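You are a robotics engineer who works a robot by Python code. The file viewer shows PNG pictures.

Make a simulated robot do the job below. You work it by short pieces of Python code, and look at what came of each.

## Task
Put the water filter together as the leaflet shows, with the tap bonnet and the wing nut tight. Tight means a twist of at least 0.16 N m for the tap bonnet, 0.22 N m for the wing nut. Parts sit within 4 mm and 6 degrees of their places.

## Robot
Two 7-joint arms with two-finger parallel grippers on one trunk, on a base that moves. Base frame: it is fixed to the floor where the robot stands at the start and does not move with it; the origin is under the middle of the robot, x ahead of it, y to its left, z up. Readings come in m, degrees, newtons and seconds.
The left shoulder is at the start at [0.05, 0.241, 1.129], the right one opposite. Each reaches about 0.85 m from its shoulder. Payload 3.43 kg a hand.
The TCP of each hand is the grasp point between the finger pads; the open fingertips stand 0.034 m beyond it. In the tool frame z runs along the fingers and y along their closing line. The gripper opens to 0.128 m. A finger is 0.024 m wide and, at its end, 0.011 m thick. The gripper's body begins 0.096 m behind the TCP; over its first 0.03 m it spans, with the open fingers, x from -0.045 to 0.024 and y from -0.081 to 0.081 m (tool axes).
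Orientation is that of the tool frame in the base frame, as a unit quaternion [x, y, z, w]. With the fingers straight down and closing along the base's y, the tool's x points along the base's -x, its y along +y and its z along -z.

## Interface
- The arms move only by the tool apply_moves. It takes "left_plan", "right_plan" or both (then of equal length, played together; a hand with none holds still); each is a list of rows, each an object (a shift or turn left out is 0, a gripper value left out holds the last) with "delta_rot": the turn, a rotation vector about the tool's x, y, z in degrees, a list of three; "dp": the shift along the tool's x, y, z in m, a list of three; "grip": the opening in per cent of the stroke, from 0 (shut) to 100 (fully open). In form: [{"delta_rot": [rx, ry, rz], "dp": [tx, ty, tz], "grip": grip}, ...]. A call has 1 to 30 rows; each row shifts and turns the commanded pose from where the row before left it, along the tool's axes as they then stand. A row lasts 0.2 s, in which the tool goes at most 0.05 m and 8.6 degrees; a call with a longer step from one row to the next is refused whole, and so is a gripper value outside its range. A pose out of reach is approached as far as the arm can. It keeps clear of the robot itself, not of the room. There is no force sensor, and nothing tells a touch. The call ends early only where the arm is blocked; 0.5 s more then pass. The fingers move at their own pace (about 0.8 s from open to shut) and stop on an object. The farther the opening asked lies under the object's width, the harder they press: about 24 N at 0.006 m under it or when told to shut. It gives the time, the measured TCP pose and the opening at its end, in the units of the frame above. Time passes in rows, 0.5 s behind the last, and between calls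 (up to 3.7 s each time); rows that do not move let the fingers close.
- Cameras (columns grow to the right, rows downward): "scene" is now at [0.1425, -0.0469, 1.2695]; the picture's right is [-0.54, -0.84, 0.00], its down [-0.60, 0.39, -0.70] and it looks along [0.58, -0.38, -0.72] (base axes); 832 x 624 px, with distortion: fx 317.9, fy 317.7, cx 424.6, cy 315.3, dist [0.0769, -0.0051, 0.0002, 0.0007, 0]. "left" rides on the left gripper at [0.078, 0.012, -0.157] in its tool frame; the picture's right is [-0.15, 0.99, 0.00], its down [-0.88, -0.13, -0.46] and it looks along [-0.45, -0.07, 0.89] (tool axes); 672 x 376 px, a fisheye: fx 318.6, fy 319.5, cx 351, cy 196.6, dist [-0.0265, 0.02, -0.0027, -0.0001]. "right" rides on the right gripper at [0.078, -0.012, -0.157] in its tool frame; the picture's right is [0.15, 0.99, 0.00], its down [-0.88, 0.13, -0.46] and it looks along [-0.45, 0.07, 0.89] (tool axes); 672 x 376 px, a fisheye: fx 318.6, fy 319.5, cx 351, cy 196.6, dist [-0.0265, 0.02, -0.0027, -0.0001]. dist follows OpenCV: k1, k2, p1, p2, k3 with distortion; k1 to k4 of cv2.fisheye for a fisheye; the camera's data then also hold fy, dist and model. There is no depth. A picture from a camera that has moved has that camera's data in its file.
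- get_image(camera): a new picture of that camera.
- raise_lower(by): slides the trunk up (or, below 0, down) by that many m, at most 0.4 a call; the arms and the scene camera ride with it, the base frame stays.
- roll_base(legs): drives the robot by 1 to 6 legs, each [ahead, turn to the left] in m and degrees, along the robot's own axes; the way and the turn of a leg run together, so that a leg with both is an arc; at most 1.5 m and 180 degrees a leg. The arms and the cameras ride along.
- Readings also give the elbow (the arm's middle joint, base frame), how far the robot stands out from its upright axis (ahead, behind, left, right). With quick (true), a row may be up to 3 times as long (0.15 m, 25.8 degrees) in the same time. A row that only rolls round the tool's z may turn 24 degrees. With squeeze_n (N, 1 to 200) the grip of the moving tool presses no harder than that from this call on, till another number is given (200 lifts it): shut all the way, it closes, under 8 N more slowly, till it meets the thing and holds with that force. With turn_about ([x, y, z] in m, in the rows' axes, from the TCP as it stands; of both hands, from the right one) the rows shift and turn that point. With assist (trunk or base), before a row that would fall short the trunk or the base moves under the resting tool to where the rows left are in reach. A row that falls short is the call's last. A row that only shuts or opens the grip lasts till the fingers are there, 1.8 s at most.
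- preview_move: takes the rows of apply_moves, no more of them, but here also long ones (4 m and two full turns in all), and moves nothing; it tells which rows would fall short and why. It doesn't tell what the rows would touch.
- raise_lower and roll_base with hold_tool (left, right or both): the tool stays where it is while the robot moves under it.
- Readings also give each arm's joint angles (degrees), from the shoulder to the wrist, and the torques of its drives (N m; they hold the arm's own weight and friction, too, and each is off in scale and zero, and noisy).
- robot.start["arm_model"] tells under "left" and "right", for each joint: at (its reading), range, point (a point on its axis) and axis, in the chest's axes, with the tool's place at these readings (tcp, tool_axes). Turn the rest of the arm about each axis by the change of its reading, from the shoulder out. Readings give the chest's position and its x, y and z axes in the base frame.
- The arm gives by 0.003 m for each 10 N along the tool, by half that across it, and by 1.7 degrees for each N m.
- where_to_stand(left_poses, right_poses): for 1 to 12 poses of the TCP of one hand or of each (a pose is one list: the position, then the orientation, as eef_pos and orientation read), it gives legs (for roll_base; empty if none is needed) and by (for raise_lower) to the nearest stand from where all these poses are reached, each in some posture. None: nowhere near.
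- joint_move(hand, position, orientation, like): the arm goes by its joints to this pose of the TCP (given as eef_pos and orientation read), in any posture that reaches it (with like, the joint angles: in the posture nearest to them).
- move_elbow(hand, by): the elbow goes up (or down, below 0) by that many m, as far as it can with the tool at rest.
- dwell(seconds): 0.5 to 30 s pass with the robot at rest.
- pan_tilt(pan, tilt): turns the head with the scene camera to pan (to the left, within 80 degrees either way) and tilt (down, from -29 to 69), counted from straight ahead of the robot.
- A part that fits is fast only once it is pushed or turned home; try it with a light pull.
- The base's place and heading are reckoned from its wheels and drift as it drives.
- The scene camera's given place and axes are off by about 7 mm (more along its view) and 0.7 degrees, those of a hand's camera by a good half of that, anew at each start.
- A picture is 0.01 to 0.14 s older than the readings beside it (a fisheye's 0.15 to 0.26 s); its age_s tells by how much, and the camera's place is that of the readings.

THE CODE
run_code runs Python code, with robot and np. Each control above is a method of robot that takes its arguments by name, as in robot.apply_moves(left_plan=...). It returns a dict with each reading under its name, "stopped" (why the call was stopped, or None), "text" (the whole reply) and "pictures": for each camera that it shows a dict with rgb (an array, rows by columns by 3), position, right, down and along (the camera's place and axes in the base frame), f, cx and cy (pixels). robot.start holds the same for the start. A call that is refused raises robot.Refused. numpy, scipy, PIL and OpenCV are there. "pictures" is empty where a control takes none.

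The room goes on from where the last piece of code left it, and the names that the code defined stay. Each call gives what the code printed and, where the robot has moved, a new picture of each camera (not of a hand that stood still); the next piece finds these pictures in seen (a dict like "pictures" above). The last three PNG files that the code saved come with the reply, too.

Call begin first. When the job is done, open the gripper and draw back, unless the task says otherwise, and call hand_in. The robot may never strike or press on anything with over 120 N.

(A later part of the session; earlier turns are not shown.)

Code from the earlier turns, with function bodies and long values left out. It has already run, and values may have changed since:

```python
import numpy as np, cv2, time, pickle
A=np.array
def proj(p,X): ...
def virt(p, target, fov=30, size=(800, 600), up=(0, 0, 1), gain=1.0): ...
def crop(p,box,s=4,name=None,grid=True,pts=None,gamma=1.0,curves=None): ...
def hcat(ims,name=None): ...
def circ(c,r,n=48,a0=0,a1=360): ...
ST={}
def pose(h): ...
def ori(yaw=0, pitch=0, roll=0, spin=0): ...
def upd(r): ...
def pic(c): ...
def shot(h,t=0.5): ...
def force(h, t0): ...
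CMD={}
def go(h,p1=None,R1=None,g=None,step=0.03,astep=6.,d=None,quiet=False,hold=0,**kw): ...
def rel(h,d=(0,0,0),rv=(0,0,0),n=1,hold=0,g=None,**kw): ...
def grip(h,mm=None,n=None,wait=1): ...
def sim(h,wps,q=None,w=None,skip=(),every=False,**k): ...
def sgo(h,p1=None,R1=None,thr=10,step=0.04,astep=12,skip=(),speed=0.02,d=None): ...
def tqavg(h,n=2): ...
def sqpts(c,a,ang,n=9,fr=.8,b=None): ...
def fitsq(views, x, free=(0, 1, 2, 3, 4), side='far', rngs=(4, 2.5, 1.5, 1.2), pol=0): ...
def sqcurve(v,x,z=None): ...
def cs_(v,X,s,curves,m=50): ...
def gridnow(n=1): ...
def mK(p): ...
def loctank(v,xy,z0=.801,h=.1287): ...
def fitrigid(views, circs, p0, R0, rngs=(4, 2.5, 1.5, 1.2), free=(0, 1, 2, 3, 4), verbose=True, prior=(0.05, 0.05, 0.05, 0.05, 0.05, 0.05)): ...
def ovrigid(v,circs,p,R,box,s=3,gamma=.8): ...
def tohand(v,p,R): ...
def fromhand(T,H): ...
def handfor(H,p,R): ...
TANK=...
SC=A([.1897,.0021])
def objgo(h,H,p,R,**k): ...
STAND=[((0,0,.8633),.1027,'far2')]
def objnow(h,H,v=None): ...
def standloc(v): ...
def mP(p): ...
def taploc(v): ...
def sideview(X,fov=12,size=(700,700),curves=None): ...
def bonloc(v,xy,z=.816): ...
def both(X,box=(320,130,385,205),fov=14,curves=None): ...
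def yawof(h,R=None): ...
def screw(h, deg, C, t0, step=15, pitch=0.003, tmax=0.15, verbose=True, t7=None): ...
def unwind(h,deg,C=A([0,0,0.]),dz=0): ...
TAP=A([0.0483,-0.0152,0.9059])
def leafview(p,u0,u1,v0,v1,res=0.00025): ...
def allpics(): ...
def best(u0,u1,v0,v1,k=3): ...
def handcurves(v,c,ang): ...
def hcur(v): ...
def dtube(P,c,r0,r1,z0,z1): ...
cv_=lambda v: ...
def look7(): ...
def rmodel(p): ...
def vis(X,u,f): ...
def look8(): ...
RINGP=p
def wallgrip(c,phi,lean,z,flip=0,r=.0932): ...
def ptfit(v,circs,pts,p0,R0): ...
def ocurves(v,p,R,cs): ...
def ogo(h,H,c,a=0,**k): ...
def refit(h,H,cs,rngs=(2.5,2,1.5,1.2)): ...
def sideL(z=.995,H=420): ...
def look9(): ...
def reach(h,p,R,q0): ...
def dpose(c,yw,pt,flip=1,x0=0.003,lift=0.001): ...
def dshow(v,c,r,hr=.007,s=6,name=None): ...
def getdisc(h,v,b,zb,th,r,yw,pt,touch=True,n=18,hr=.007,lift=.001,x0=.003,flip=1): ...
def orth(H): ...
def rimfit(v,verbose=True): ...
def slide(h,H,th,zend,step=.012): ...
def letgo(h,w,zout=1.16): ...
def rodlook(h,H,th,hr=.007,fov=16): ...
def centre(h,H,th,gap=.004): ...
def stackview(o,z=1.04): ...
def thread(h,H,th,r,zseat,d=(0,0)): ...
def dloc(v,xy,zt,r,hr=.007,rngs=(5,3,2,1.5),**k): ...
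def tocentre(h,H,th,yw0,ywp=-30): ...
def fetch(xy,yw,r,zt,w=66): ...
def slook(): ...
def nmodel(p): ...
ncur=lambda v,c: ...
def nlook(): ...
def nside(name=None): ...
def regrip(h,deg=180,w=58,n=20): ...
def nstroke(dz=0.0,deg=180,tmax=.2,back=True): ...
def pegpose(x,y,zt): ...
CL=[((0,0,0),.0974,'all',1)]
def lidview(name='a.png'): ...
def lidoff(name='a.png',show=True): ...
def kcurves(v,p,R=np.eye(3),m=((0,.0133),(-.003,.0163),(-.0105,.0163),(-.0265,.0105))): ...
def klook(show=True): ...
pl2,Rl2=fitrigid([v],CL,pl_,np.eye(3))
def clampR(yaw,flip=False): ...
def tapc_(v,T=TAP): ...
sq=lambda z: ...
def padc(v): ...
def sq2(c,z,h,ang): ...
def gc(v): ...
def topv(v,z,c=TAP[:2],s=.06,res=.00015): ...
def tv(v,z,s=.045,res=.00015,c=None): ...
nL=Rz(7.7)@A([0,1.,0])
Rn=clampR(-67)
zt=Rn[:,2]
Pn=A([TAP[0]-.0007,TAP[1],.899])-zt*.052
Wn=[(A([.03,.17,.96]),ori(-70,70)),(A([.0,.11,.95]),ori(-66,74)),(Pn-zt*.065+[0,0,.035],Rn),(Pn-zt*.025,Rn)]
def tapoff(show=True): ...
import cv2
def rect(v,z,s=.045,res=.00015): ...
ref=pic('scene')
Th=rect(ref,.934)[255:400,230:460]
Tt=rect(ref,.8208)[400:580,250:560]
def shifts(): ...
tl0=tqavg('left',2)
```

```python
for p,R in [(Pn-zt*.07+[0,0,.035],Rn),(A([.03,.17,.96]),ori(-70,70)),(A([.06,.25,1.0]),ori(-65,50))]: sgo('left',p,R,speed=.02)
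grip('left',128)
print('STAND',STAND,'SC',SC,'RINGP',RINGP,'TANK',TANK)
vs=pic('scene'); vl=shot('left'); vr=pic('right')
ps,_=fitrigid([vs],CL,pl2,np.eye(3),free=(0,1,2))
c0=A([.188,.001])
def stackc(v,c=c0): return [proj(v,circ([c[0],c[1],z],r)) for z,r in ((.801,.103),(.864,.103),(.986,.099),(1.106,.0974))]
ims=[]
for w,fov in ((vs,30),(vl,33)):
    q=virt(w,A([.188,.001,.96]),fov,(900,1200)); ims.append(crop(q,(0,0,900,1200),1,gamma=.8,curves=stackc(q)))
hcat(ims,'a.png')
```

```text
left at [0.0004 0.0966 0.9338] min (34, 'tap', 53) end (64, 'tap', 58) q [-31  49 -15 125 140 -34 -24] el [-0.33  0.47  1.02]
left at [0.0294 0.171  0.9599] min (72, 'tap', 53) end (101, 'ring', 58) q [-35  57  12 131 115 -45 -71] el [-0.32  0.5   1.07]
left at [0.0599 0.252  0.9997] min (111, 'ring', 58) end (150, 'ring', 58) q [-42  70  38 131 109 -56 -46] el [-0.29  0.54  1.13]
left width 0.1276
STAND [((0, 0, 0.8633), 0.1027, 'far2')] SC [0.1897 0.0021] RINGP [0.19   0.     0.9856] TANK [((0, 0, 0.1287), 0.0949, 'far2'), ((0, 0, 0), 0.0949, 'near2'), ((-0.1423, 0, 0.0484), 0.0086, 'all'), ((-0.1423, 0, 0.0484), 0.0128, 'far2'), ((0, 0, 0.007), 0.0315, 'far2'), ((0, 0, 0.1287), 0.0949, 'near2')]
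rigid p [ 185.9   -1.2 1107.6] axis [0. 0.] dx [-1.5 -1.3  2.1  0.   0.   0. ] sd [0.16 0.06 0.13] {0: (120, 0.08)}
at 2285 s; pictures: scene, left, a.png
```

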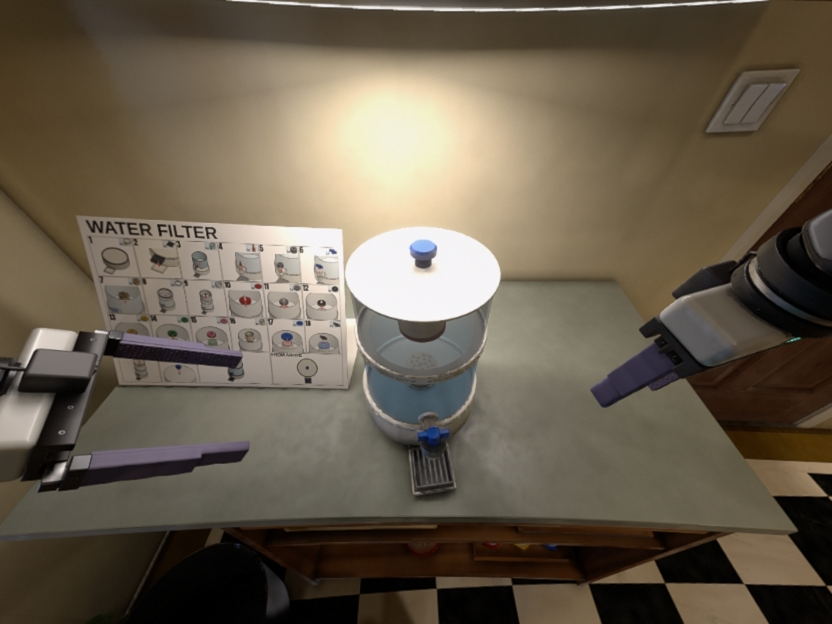

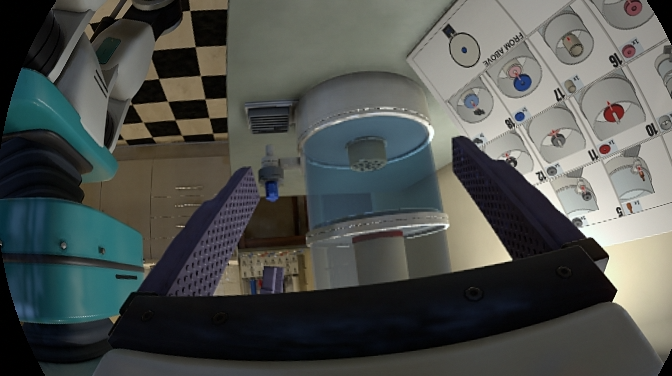

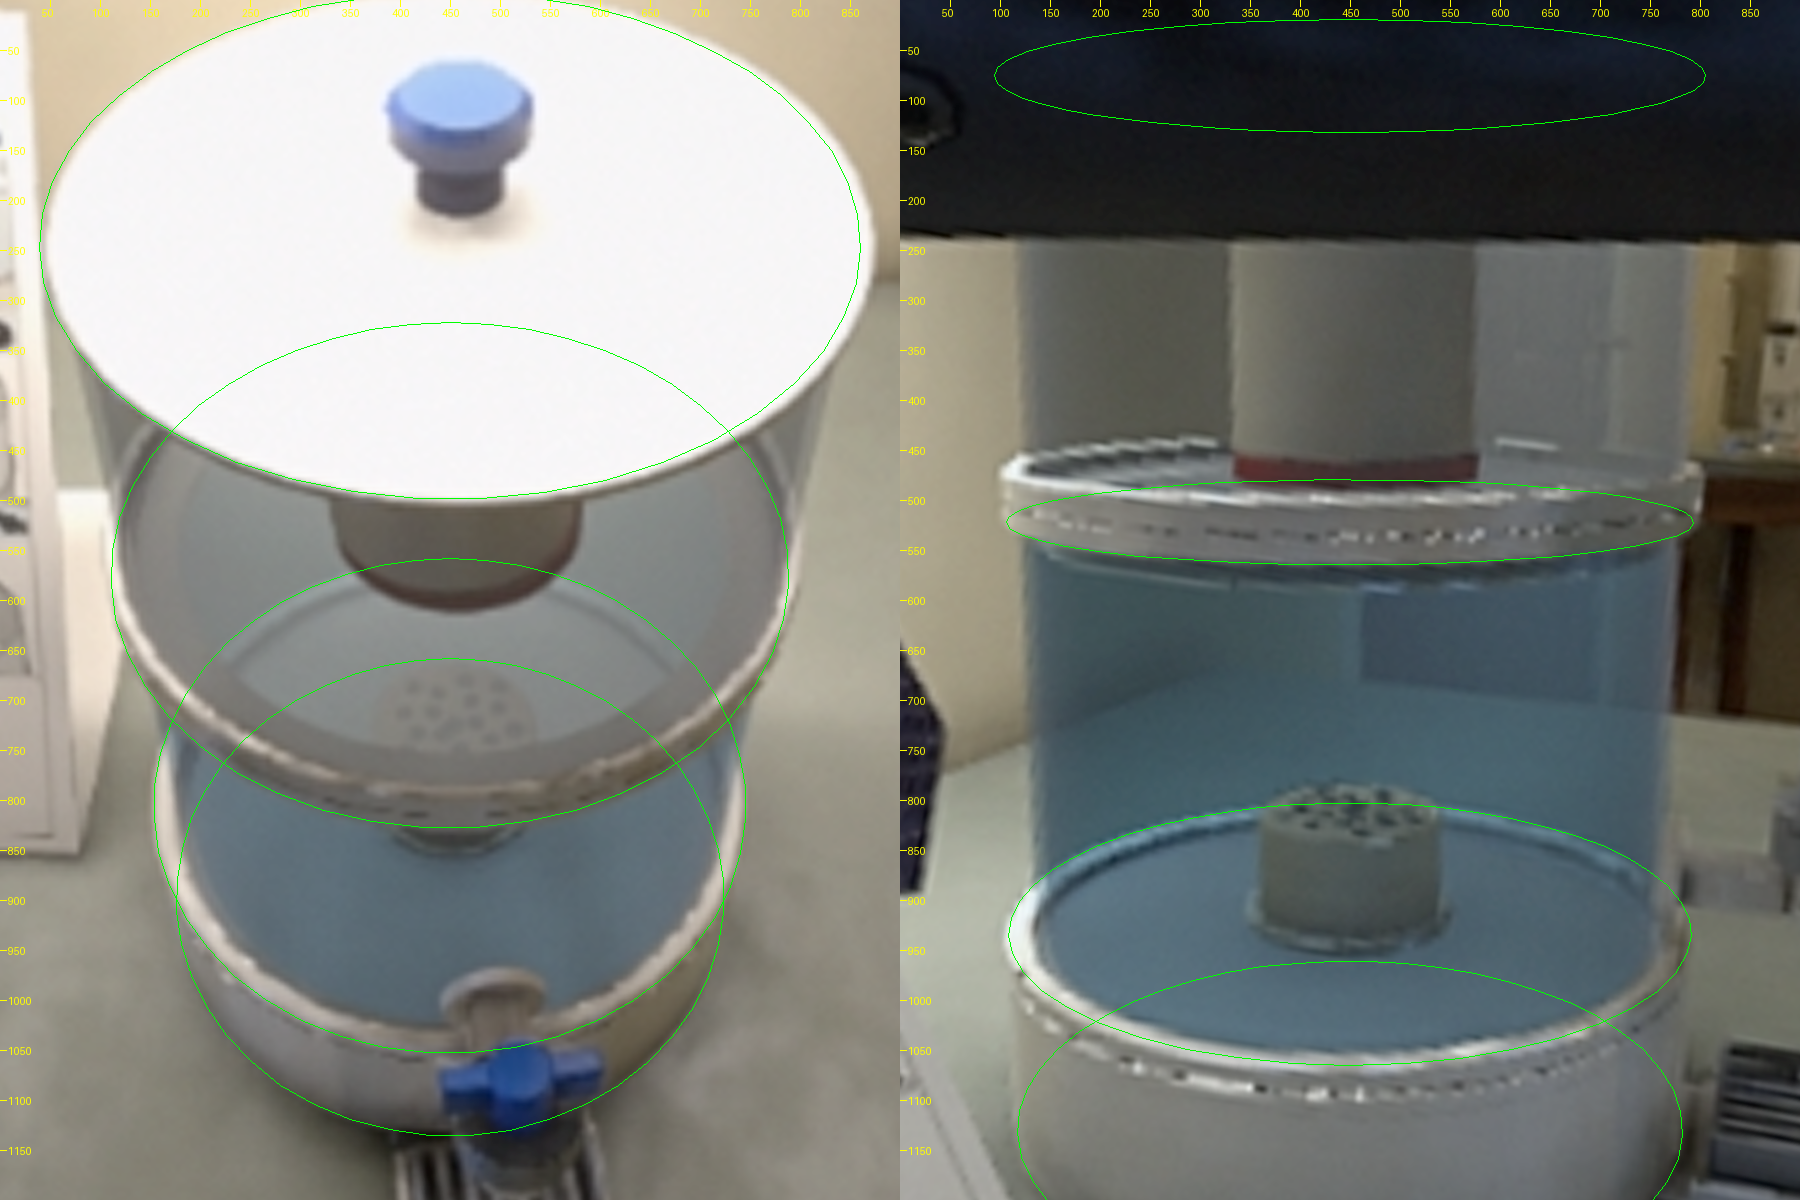

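```python
grip('right',0,n=10)
Ct=A([.189,-.0006])
for yaw,lean in ((80,55),(75,50),(70,55)):
    R=ori(yaw,lean); cp=A([Ct[0]+.026,Ct[1]-np.sqrt(.0949**2-.026**2),.905])
    corner=A([-.012,.011,.034]); print((R@A([0,1.,0])).round(2))
    P=cp-R@corner
    print('--',yaw,lean,P); sim('right',[(A([.14,-.26,1.0]),ori(50,35)),(P+[0,-.06,.02],R),(P+[0,-.008,0],R),(P,R)],w=0.)
```

```text
right width 0.0001
[-0.98  0.17  0.  ]
-- 80 55 [ 0.2198 -0.128   0.9147]
sim [ 0.14 -0.26  1.  ] min (140, 'ring', 58) end (140, 'ring', 58) err 0 [ 101.   83. -105.  125.   95.  -52.  -11.] el [-0.19 -0.55  1.21]
sim [ 0.22  -0.188  0.935] min (65, 'tank', 58) end (65, 'tank', 58) err 0 [ 77.  60. -97.  87. 143. -48. -84.] el [-0.07 -0.5   1.17]
sim [ 0.22  -0.136  0.915] min (14, 'tank', 58) end (14, 'tank', 58) err 0 [ 76.  54. -99.  89. 141. -40. -80.] el [-0.05 -0.48  1.16]
sim [ 0.22  -0.128  0.915] min (6, 'tank', 58) end (6, 'tank', 58) err 0 [ 76.  53. -99.  89. 141. -39. -79.] el [-0.05 -0.48  1.16]
[-0.97  0.26  0.  ]
-- 75 50 [ 0.2169 -0.1273  0.9177]
sim [ 0.14 -0.26  1.  ] min (140, 'ring', 58) end (140, 'ring', 58) err 0 [ 101.   83. -105.  125.   95.  -52.  -11.] el [-0.19 -0.55  1.21]
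sim [ 0.217 -0.187  0.938] min (65, 'tank', 58) end (65, 'tank', 58) err 0 [  81.   62. -100.   94.  133.  -42.  -69.] el [-0.08 -0.5   1.18]
sim [ 0.217 -0.135  0.918] min (14, 'tank', 58) end (14, 'tank', 58) err 0 [  81.   55. -102.   96.  129.  -35.  -64.] el [-0.05 -0.48  1.17]
sim [ 0.217 -0.127  0.918] min (6, 'tank', 58) end (6, 'tank', 58) err 0 [  81.   54. -103.   96.  128.  -34.  -62.] el [-0.05 -0.48  1.17]
[-0.94  0.34  0.  ]
-- 70 55 [ 0.2135 -0.1283  0.9147]
sim [ 0.14 -0.26  1.  ] min (140, 'ring', 58) end (140, 'ring', 58) err 0 [ 101.   83. -105.  125.   95.  -52.  -11.] el [-0.19 -0.55  1.21]
sim [ 0.213 -0.188  0.935] min (65, 'tank', 58) end (65, 'tank', 58) err 0 [ 77.  65. -99.  98. 137. -35. -73.] el [-0.1  -0.51  1.17]
sim [ 0.213 -0.136  0.915] min (13, 'tank', 58) end (13, 'tank', 58) err 0 [  77.   58. -102.   99.  133.  -27.  -67.] el [-0.07 -0.49  1.16]
sim [ 0.213 -0.128  0.915] min (6, 'tank', 58) end (6, 'tank', 58) err 0 [  78.   57. -103.   99.  132.  -26.  -66.] el [-0.06 -0.49  1.16]
at 2289 s; pictures: scene, right
```

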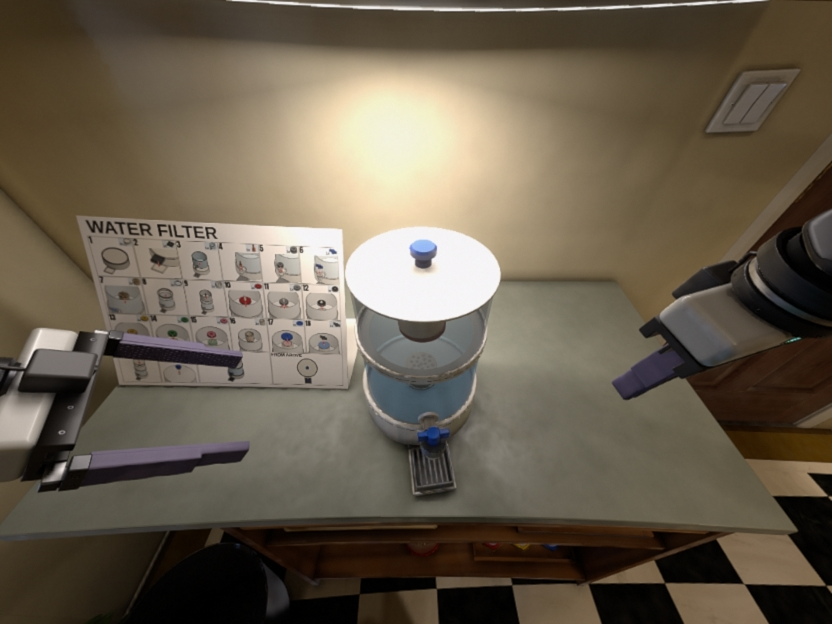

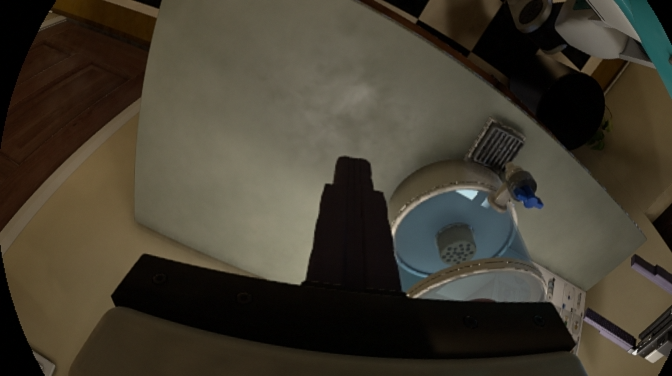

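```python
R=ori(80,55); P=A([.2198,-.128,.9147])
sgo('right',A([.14,-.26,1.0]),ori(50,35),speed=.025); sgo('right',P+[0,-.06,.02],R,speed=.025); sgo('right',P+[0,-.015,0],R,speed=.012)
go('right',P+[0,-.004,0],R,step=.004,hold=1)
def rect2(v,c,z): return np.asarray(topv(v,z,c,.045,.00015).convert('RGB')).astype(np.float32)
ref=pic('scene')
TS=[(TAP[:2],.934,(255,400,250,470)),(TAP[:2],.8208,(400,580,100,560)),(A([.187,-.001]),1.136,(160,480,160,440))]
TT=[rect2(ref,c,z)[b[0]:b[1],b[2]:b[3]] for c,z,b in TS]
def shifts():
    vs=pic('scene'); out=[]
    for T,(c,z,b) in zip(TT,TS):
        I=np.pad(rect2(vs,c,z),((40,40),(40,40),(0,0)),mode='edge')[b[0]:b[1]+80,b[2]:b[3]+80]
        m=cv2.matchTemplate(I,T,cv2.TM_CCOEFF_NORMED); _,mx,_,lc=cv2.minMaxLoc(m); out.append((A(lc)-40)*.15)
    return out
t0=tqavg('right',2)
for k in range(20):
    rel('right',(0,.0006,0),hold=1,free=False)
    a,b,c=shifts(); F=force('right',t0); print(k,'tap',a.round(2),'tray',b.round(2),'knob',c.round(2),'F',F.round(1))
    if c[0]-b[0]<-1.5 or np.linalg.norm(F[:2])>9 or abs(b[0])>.8: break
go('right',d=(0,-.015,0),step=.004)
print(shifts())
```

```text
right at [ 0.14   -0.2589  1.0016] min (140, 'ring', 58) end (140, 'ring', 58) q [  99   83 -103  124   95  -52  -10] el [-0.19 -0.54  1.21]
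right at [ 0.2197 -0.1902  0.9355] min (67, 'tank', 58) end (67, 'tank', 58) q [ 74  59 -93  86 141 -49 -83] el [-0.07 -0.5   1.16]
right at [ 0.2193 -0.1426  0.9143] min (19, 'tank', 58) end (19, 'tank', 58) q [ 72  54 -95  88 138 -42 -80] el [-0.05 -0.48  1.15]
right at [ 0.2205 -0.1316  0.9136] err [ 0.7  0.4 -1.1] [-0.  -0.2 -0. ] w 0.0001 q [ 72  53 -95  88 138 -41 -78]
0 tap [0. 0.] tray [0. 0.] knob [ 0.15 -0.15] F [-0.  -0.2 -0.1]
1 tap [0. 0.] tray [0. 0.] knob [0.15 0.  ] F [ 0.3  0.7 -0.3]
2 tap [0. 0.] tray [0. 0.] knob [ 0.15 -0.15] F [ 0.1  0.3 -0.1]
3 tap [0.15 0.  ] tray [0. 0.] knob [0.15 0.  ] F [ 0.3  0.7 -0.3]
4 tap [0. 0.] tray [0. 0.] knob [0. 0.] F [ 0.3  0.9 -0.5]
5 tap [ 0.15 -0.15] tray [ 0.15 -0.15] knob [ 0.15 -0.15] F [ 0.1  0.6 -0.2]
6 tap [0. 0.] tray [0. 0.] knob [0. 0.] F [ 0.5  0.9 -0.6]
7 tap [0. 0.] tray [0. 0.] knob [ 0.15 -0.15] F [ 0.1  0.1 -0.1]
8 tap [0. 0.] tray [0. 0.] knob [0. 0.] F [ 0.6  0.9 -0.6]
9 tap [0. 0.] tray [0. 0.] knob [0. 0.] F [ 0.1  0.3 -0.1]
10 tap [0. 0.] tray [0. 0.] knob [0. 0.] F [ 0.6  1.1 -0.5]
11 tap [0. 0.] tray [0. 0.] knob [0. 0.] F [ 0.1  0.4 -0.2]
12 tap [0. 0.] tray [0. 0.] knob [0. 0.] F [-0.5 -0.6  0.6]
13 tap [0.15 0.  ] tray [0.15 0.  ] knob [0.15 0.  ] F [-0.7  0.1  0.2]
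14 tap [0.3 0. ] tray [0.15 0.  ] knob [ 0.3  -0.15] F [ 0.1  1.9 -1.2]
15 tap [0.15 0.  ] tray [0. 0.] knob [0. 0.] F [ 0.8  3.1 -1.2]
16 tap [0.15 0.  ] tray [0.15 0.  ] knob [0. 0.] F [ 1.4  4.9 -1.6]
17 tap [0.15 0.  ] tray [0. 0.] knob [0. 0.] F [ 1.2  4.3 -1.1]
18 tap [0.15 0.  ] tray [0.15 0.  ] knob [0. 0.] F [ 1.2  4.5 -1.1]
19 tap [0. 0.] tray [0. 0.] knob [-0.15  0.  ] F [ 1.3  5.2 -1.3]
right at [ 0.2214 -0.1353  0.9143] err [ 1.4 -0.4 -0.1] [ 0.1  0.3 -0.1] w 0.0001 q [ 72  53 -94  88 137 -42 -78]
[array([0., 0.]), array([0., 0.]), array([0., 0.])]
at 2310 s; pictures: scene, right
```

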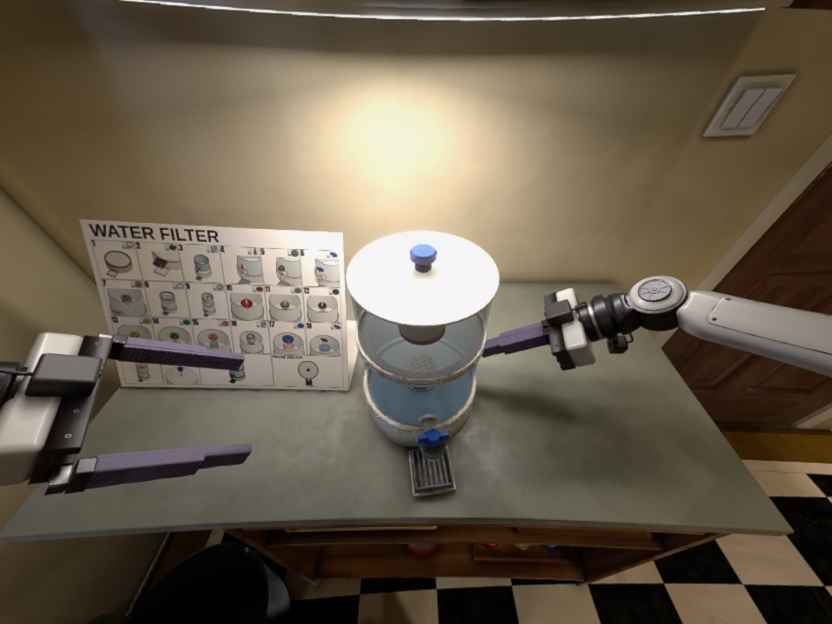

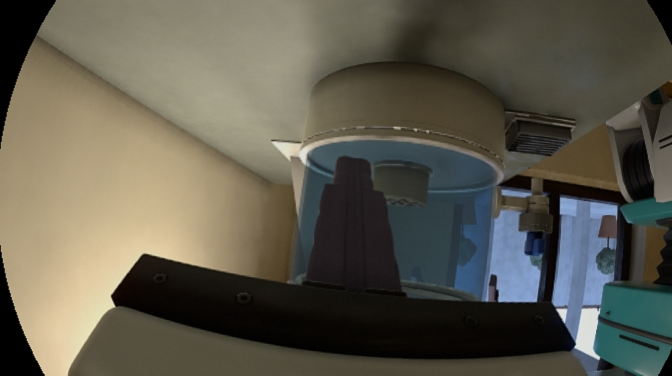

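```python
go('right',d=(0,.010,0),step=.003,hold=1)
t0=tqavg('right',2)
for k in range(22):
    rel('right',(0,.0006,0),hold=1,free=False)
    a,b,c=shifts(); F=force('right',t0); print(k,'tap',a.round(2),'tray',b.round(2),'knob',c.round(2),'F',F.round(1))
    if c[0]-b[0]<-1.45 or np.linalg.norm(F[:2])>10 or abs(b[0])>.8: break
go('right',d=(0,-.018,0),step=.003)
print(shifts())
```

```text
right at [ 0.2212 -0.125   0.9139] err [ 0.7 -0.  -0.4] [0.  0.3 0.2] w 0.0001 q [ 72  52 -94  88 136 -41 -77]
0 tap [0.15 0.  ] tray [0. 0.] knob [-0.15  0.15] F [ 0.2  0.4 -0.1]
1 tap [0.15 0.  ] tray [0. 0.] knob [0. 0.] F [-0.2 -0.1  0.3]
2 tap [0. 0.] tray [0. 0.] knob [-0.15  0.15] F [-0.5 -0.5  0.6]
3 tap [ 0.   -0.15] tray [ 0.15 -0.15] knob [ 0.   -0.15] F [ 0.3  1.6 -0.3]
4 tap [ 0.   -0.15] tray [ 0.   -0.15] knob [-0.15 -0.15] F [ 0.6  2.5 -0.6]
5 tap [ 0.3  -0.15] tray [ 0.   -0.15] knob [-0.3  -0.15] F [ 1.8  4.  -0.7]
6 tap [ 0.3 -0.3] tray [ 0.15 -0.15] knob [-0.3 -0.3] F [ 1.   3.7 -0.3]
7 tap [ 0.3  -0.15] tray [0. 0.] knob [-0.3 -0.3] F [ 0.7  3.8 -0.4]
8 tap [ 0.3  -0.15] tray [0. 0.] knob [-0.3 -0.3] F [ 0.7  3.9 -0.5]
9 tap [ 0.3 -0.3] tray [0. 0.] knob [-0.75 -0.3 ] F [ 0.6  4.6 -0.7]
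10 tap [ 0.15 -0.3 ] tray [0.15 0.  ] knob [-0.9 -0.3] F [-0.   5.8 -2. ]
11 tap [-0.75 -0.45] tray [0. 0.] knob [-2.85 -0.45] F [ 0.2  4.5 -1.6]
right at [ 0.2202 -0.1361  0.9135] err [-0.5 -0.3 -0.7] [-0.1  0.2 -0.1] w 0.0001 q [ 72  54 -94  88 138 -42 -79]
[array([-0.6 , -0.45]), array([ 0.  , -0.15]), array([-2.7, -0.3])]
at 2320 s; pictures: scene
```

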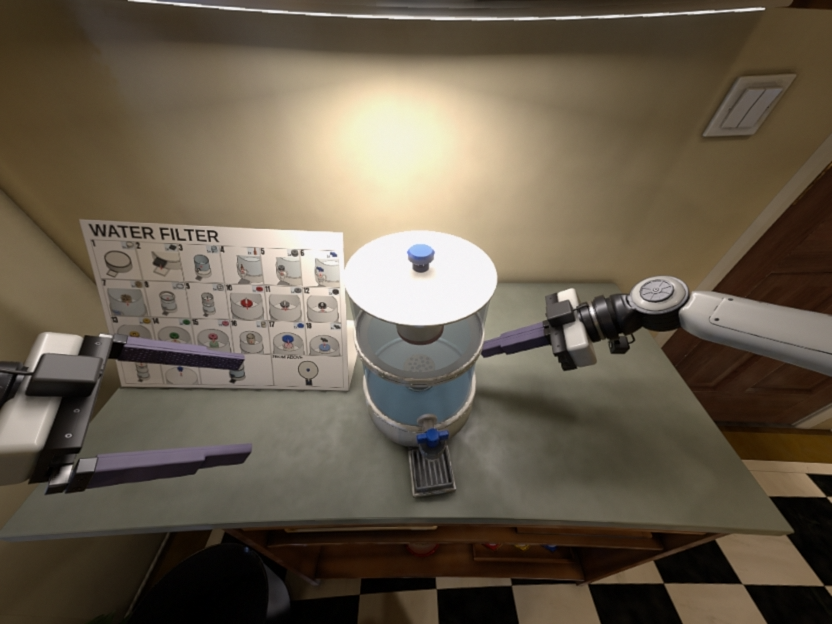

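```python
sgo('right',P+[0,-.07,.02],R,speed=.015); sgo('right',A([.14,-.29,1.02]),ori(55,40),speed=.025)
grip('right',128)
upd(robot.dwell(seconds=2))
vs=pic('scene'); vl=shot('left'); vr=shot('right')
ps,Rs_=fitrigid([vs],CL,A([.187,.0015,1.106]),np.eye(3))
print(pose('left')[0],pose('right')[0],ST['left_width'],ST['right_width'])
ims=[]
for w,fov in ((vs,32),(vr,36)):
    q=virt(w,A([.16,.001,.96]),fov,(900,1200)); ims.append(crop(q,(0,0,900,1200),1,gamma=.8))
hcat(ims,'a.png')
hcat([tv(vs,.934),tv(vs,.8208)],'b.png')
```

```text
right at [ 0.2196 -0.1986  0.9357] min (45, 'tank', 58) end (74, 'tank', 58) q [ 72  61 -90  86 140 -51 -82] el [-0.08 -0.5   1.16]
right at [ 0.1413 -0.2872  1.0195] min (96, 'tank', 58) end (166, 'ring', 58) q [ 88  88 -90 119 108 -53 -31] el [-0.21 -0.55  1.21]
right width 0.128
rigid p [ 186.1    1.7 1107.2] axis [-0.13  0.05] dx [-0.9  0.2  1.2 -0.1 -0.1  0. ] sd [0.27 0.07 0.21 0.06 0.07] {0: (115, 0.06)}
[0.0595 0.2501 0.9988] [ 0.1411 -0.2871  1.0194] 0.1276 0.128
at 2331 s; pictures: scene, right, a.png, b.png
```

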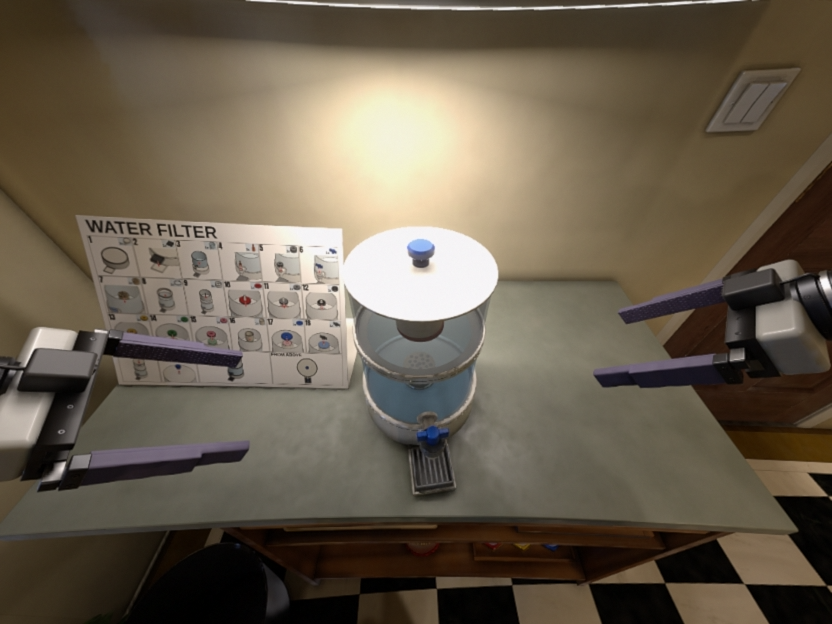

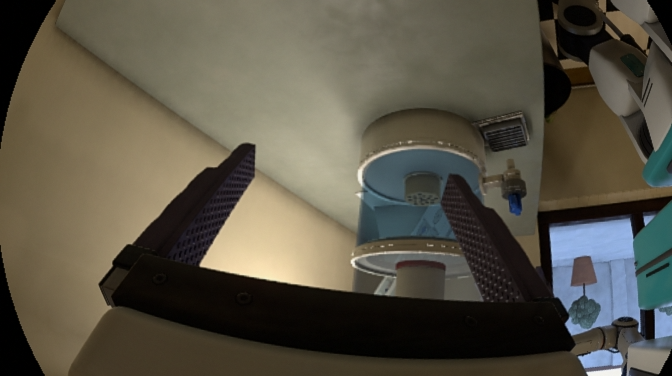

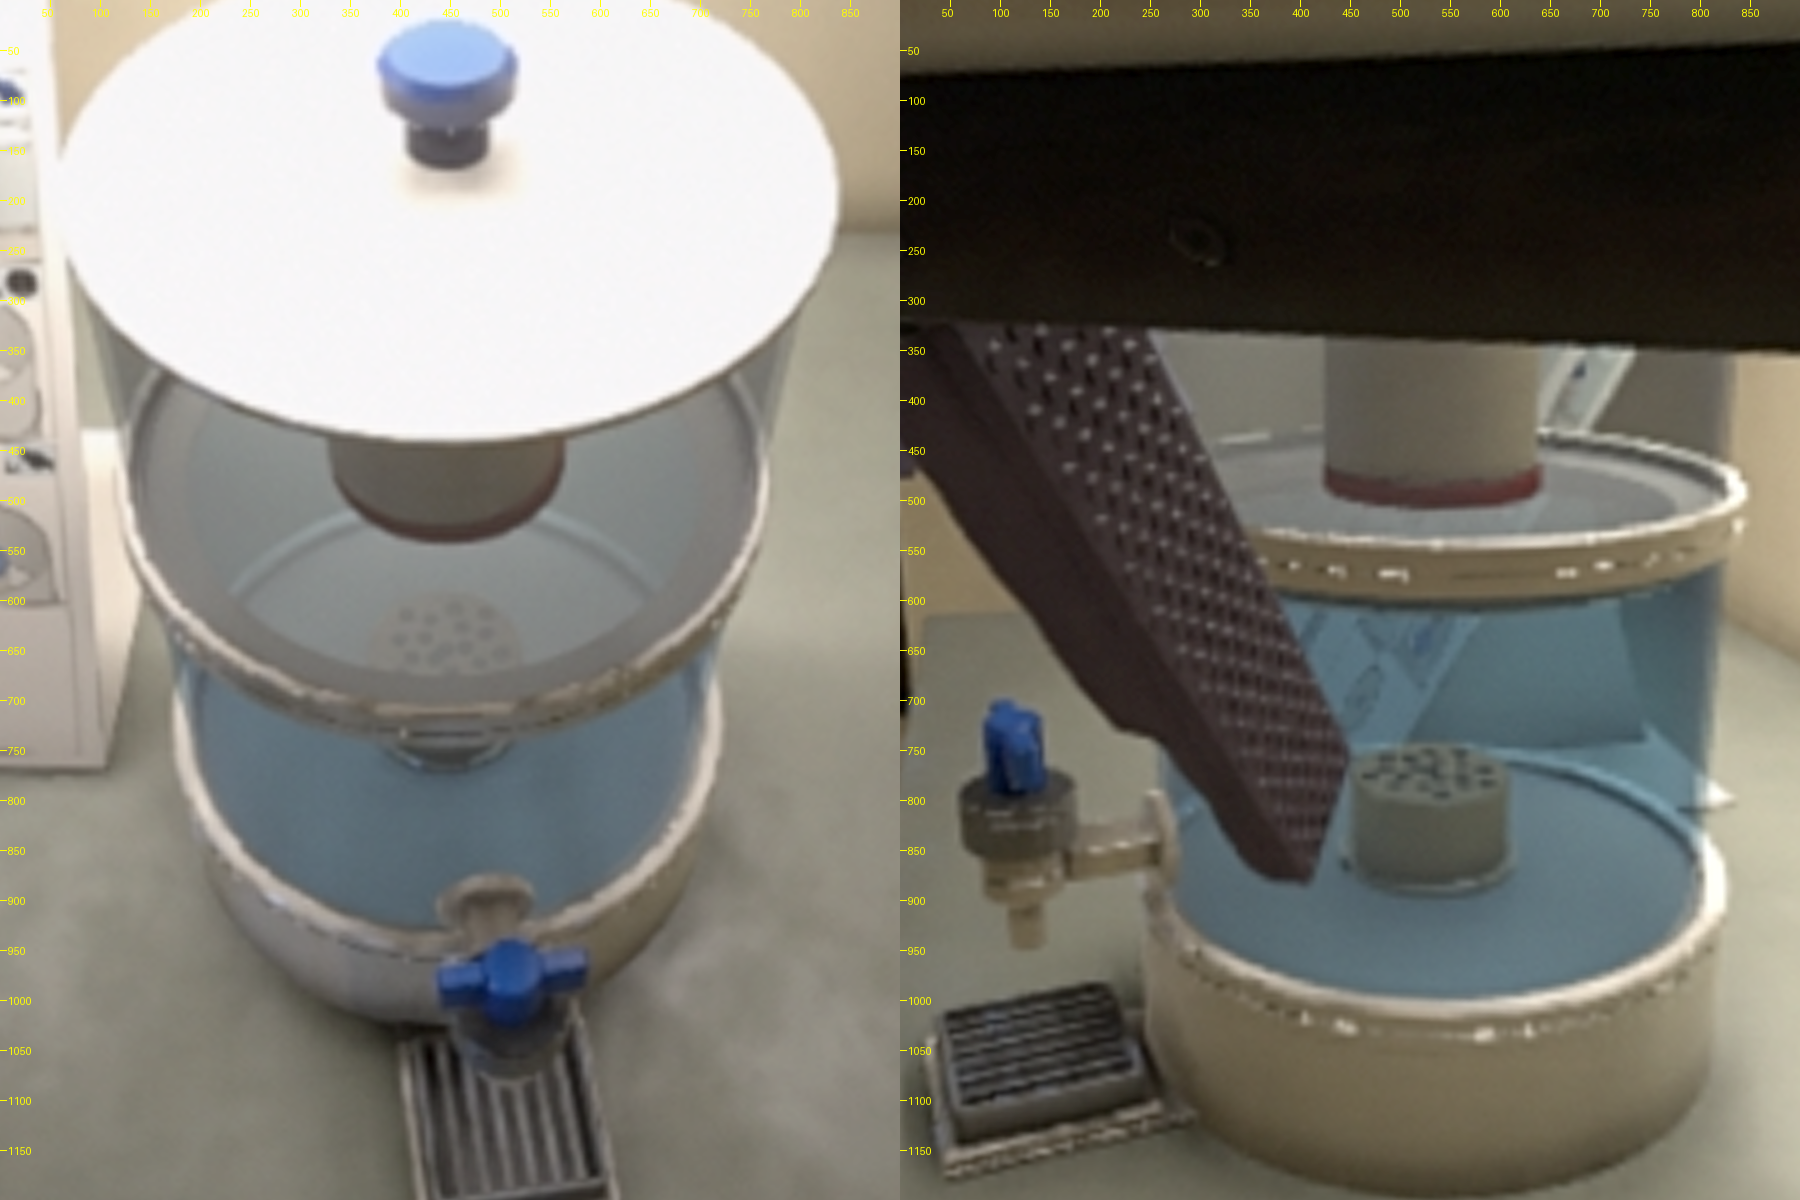

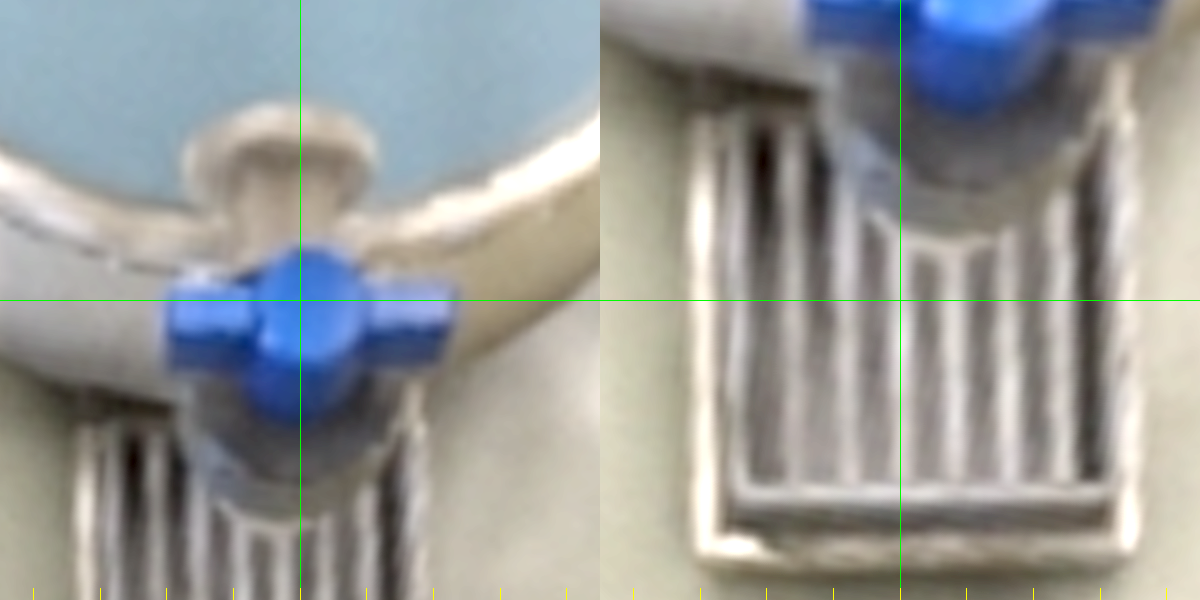

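Request:
hand_in()

```text
Handed in.
```

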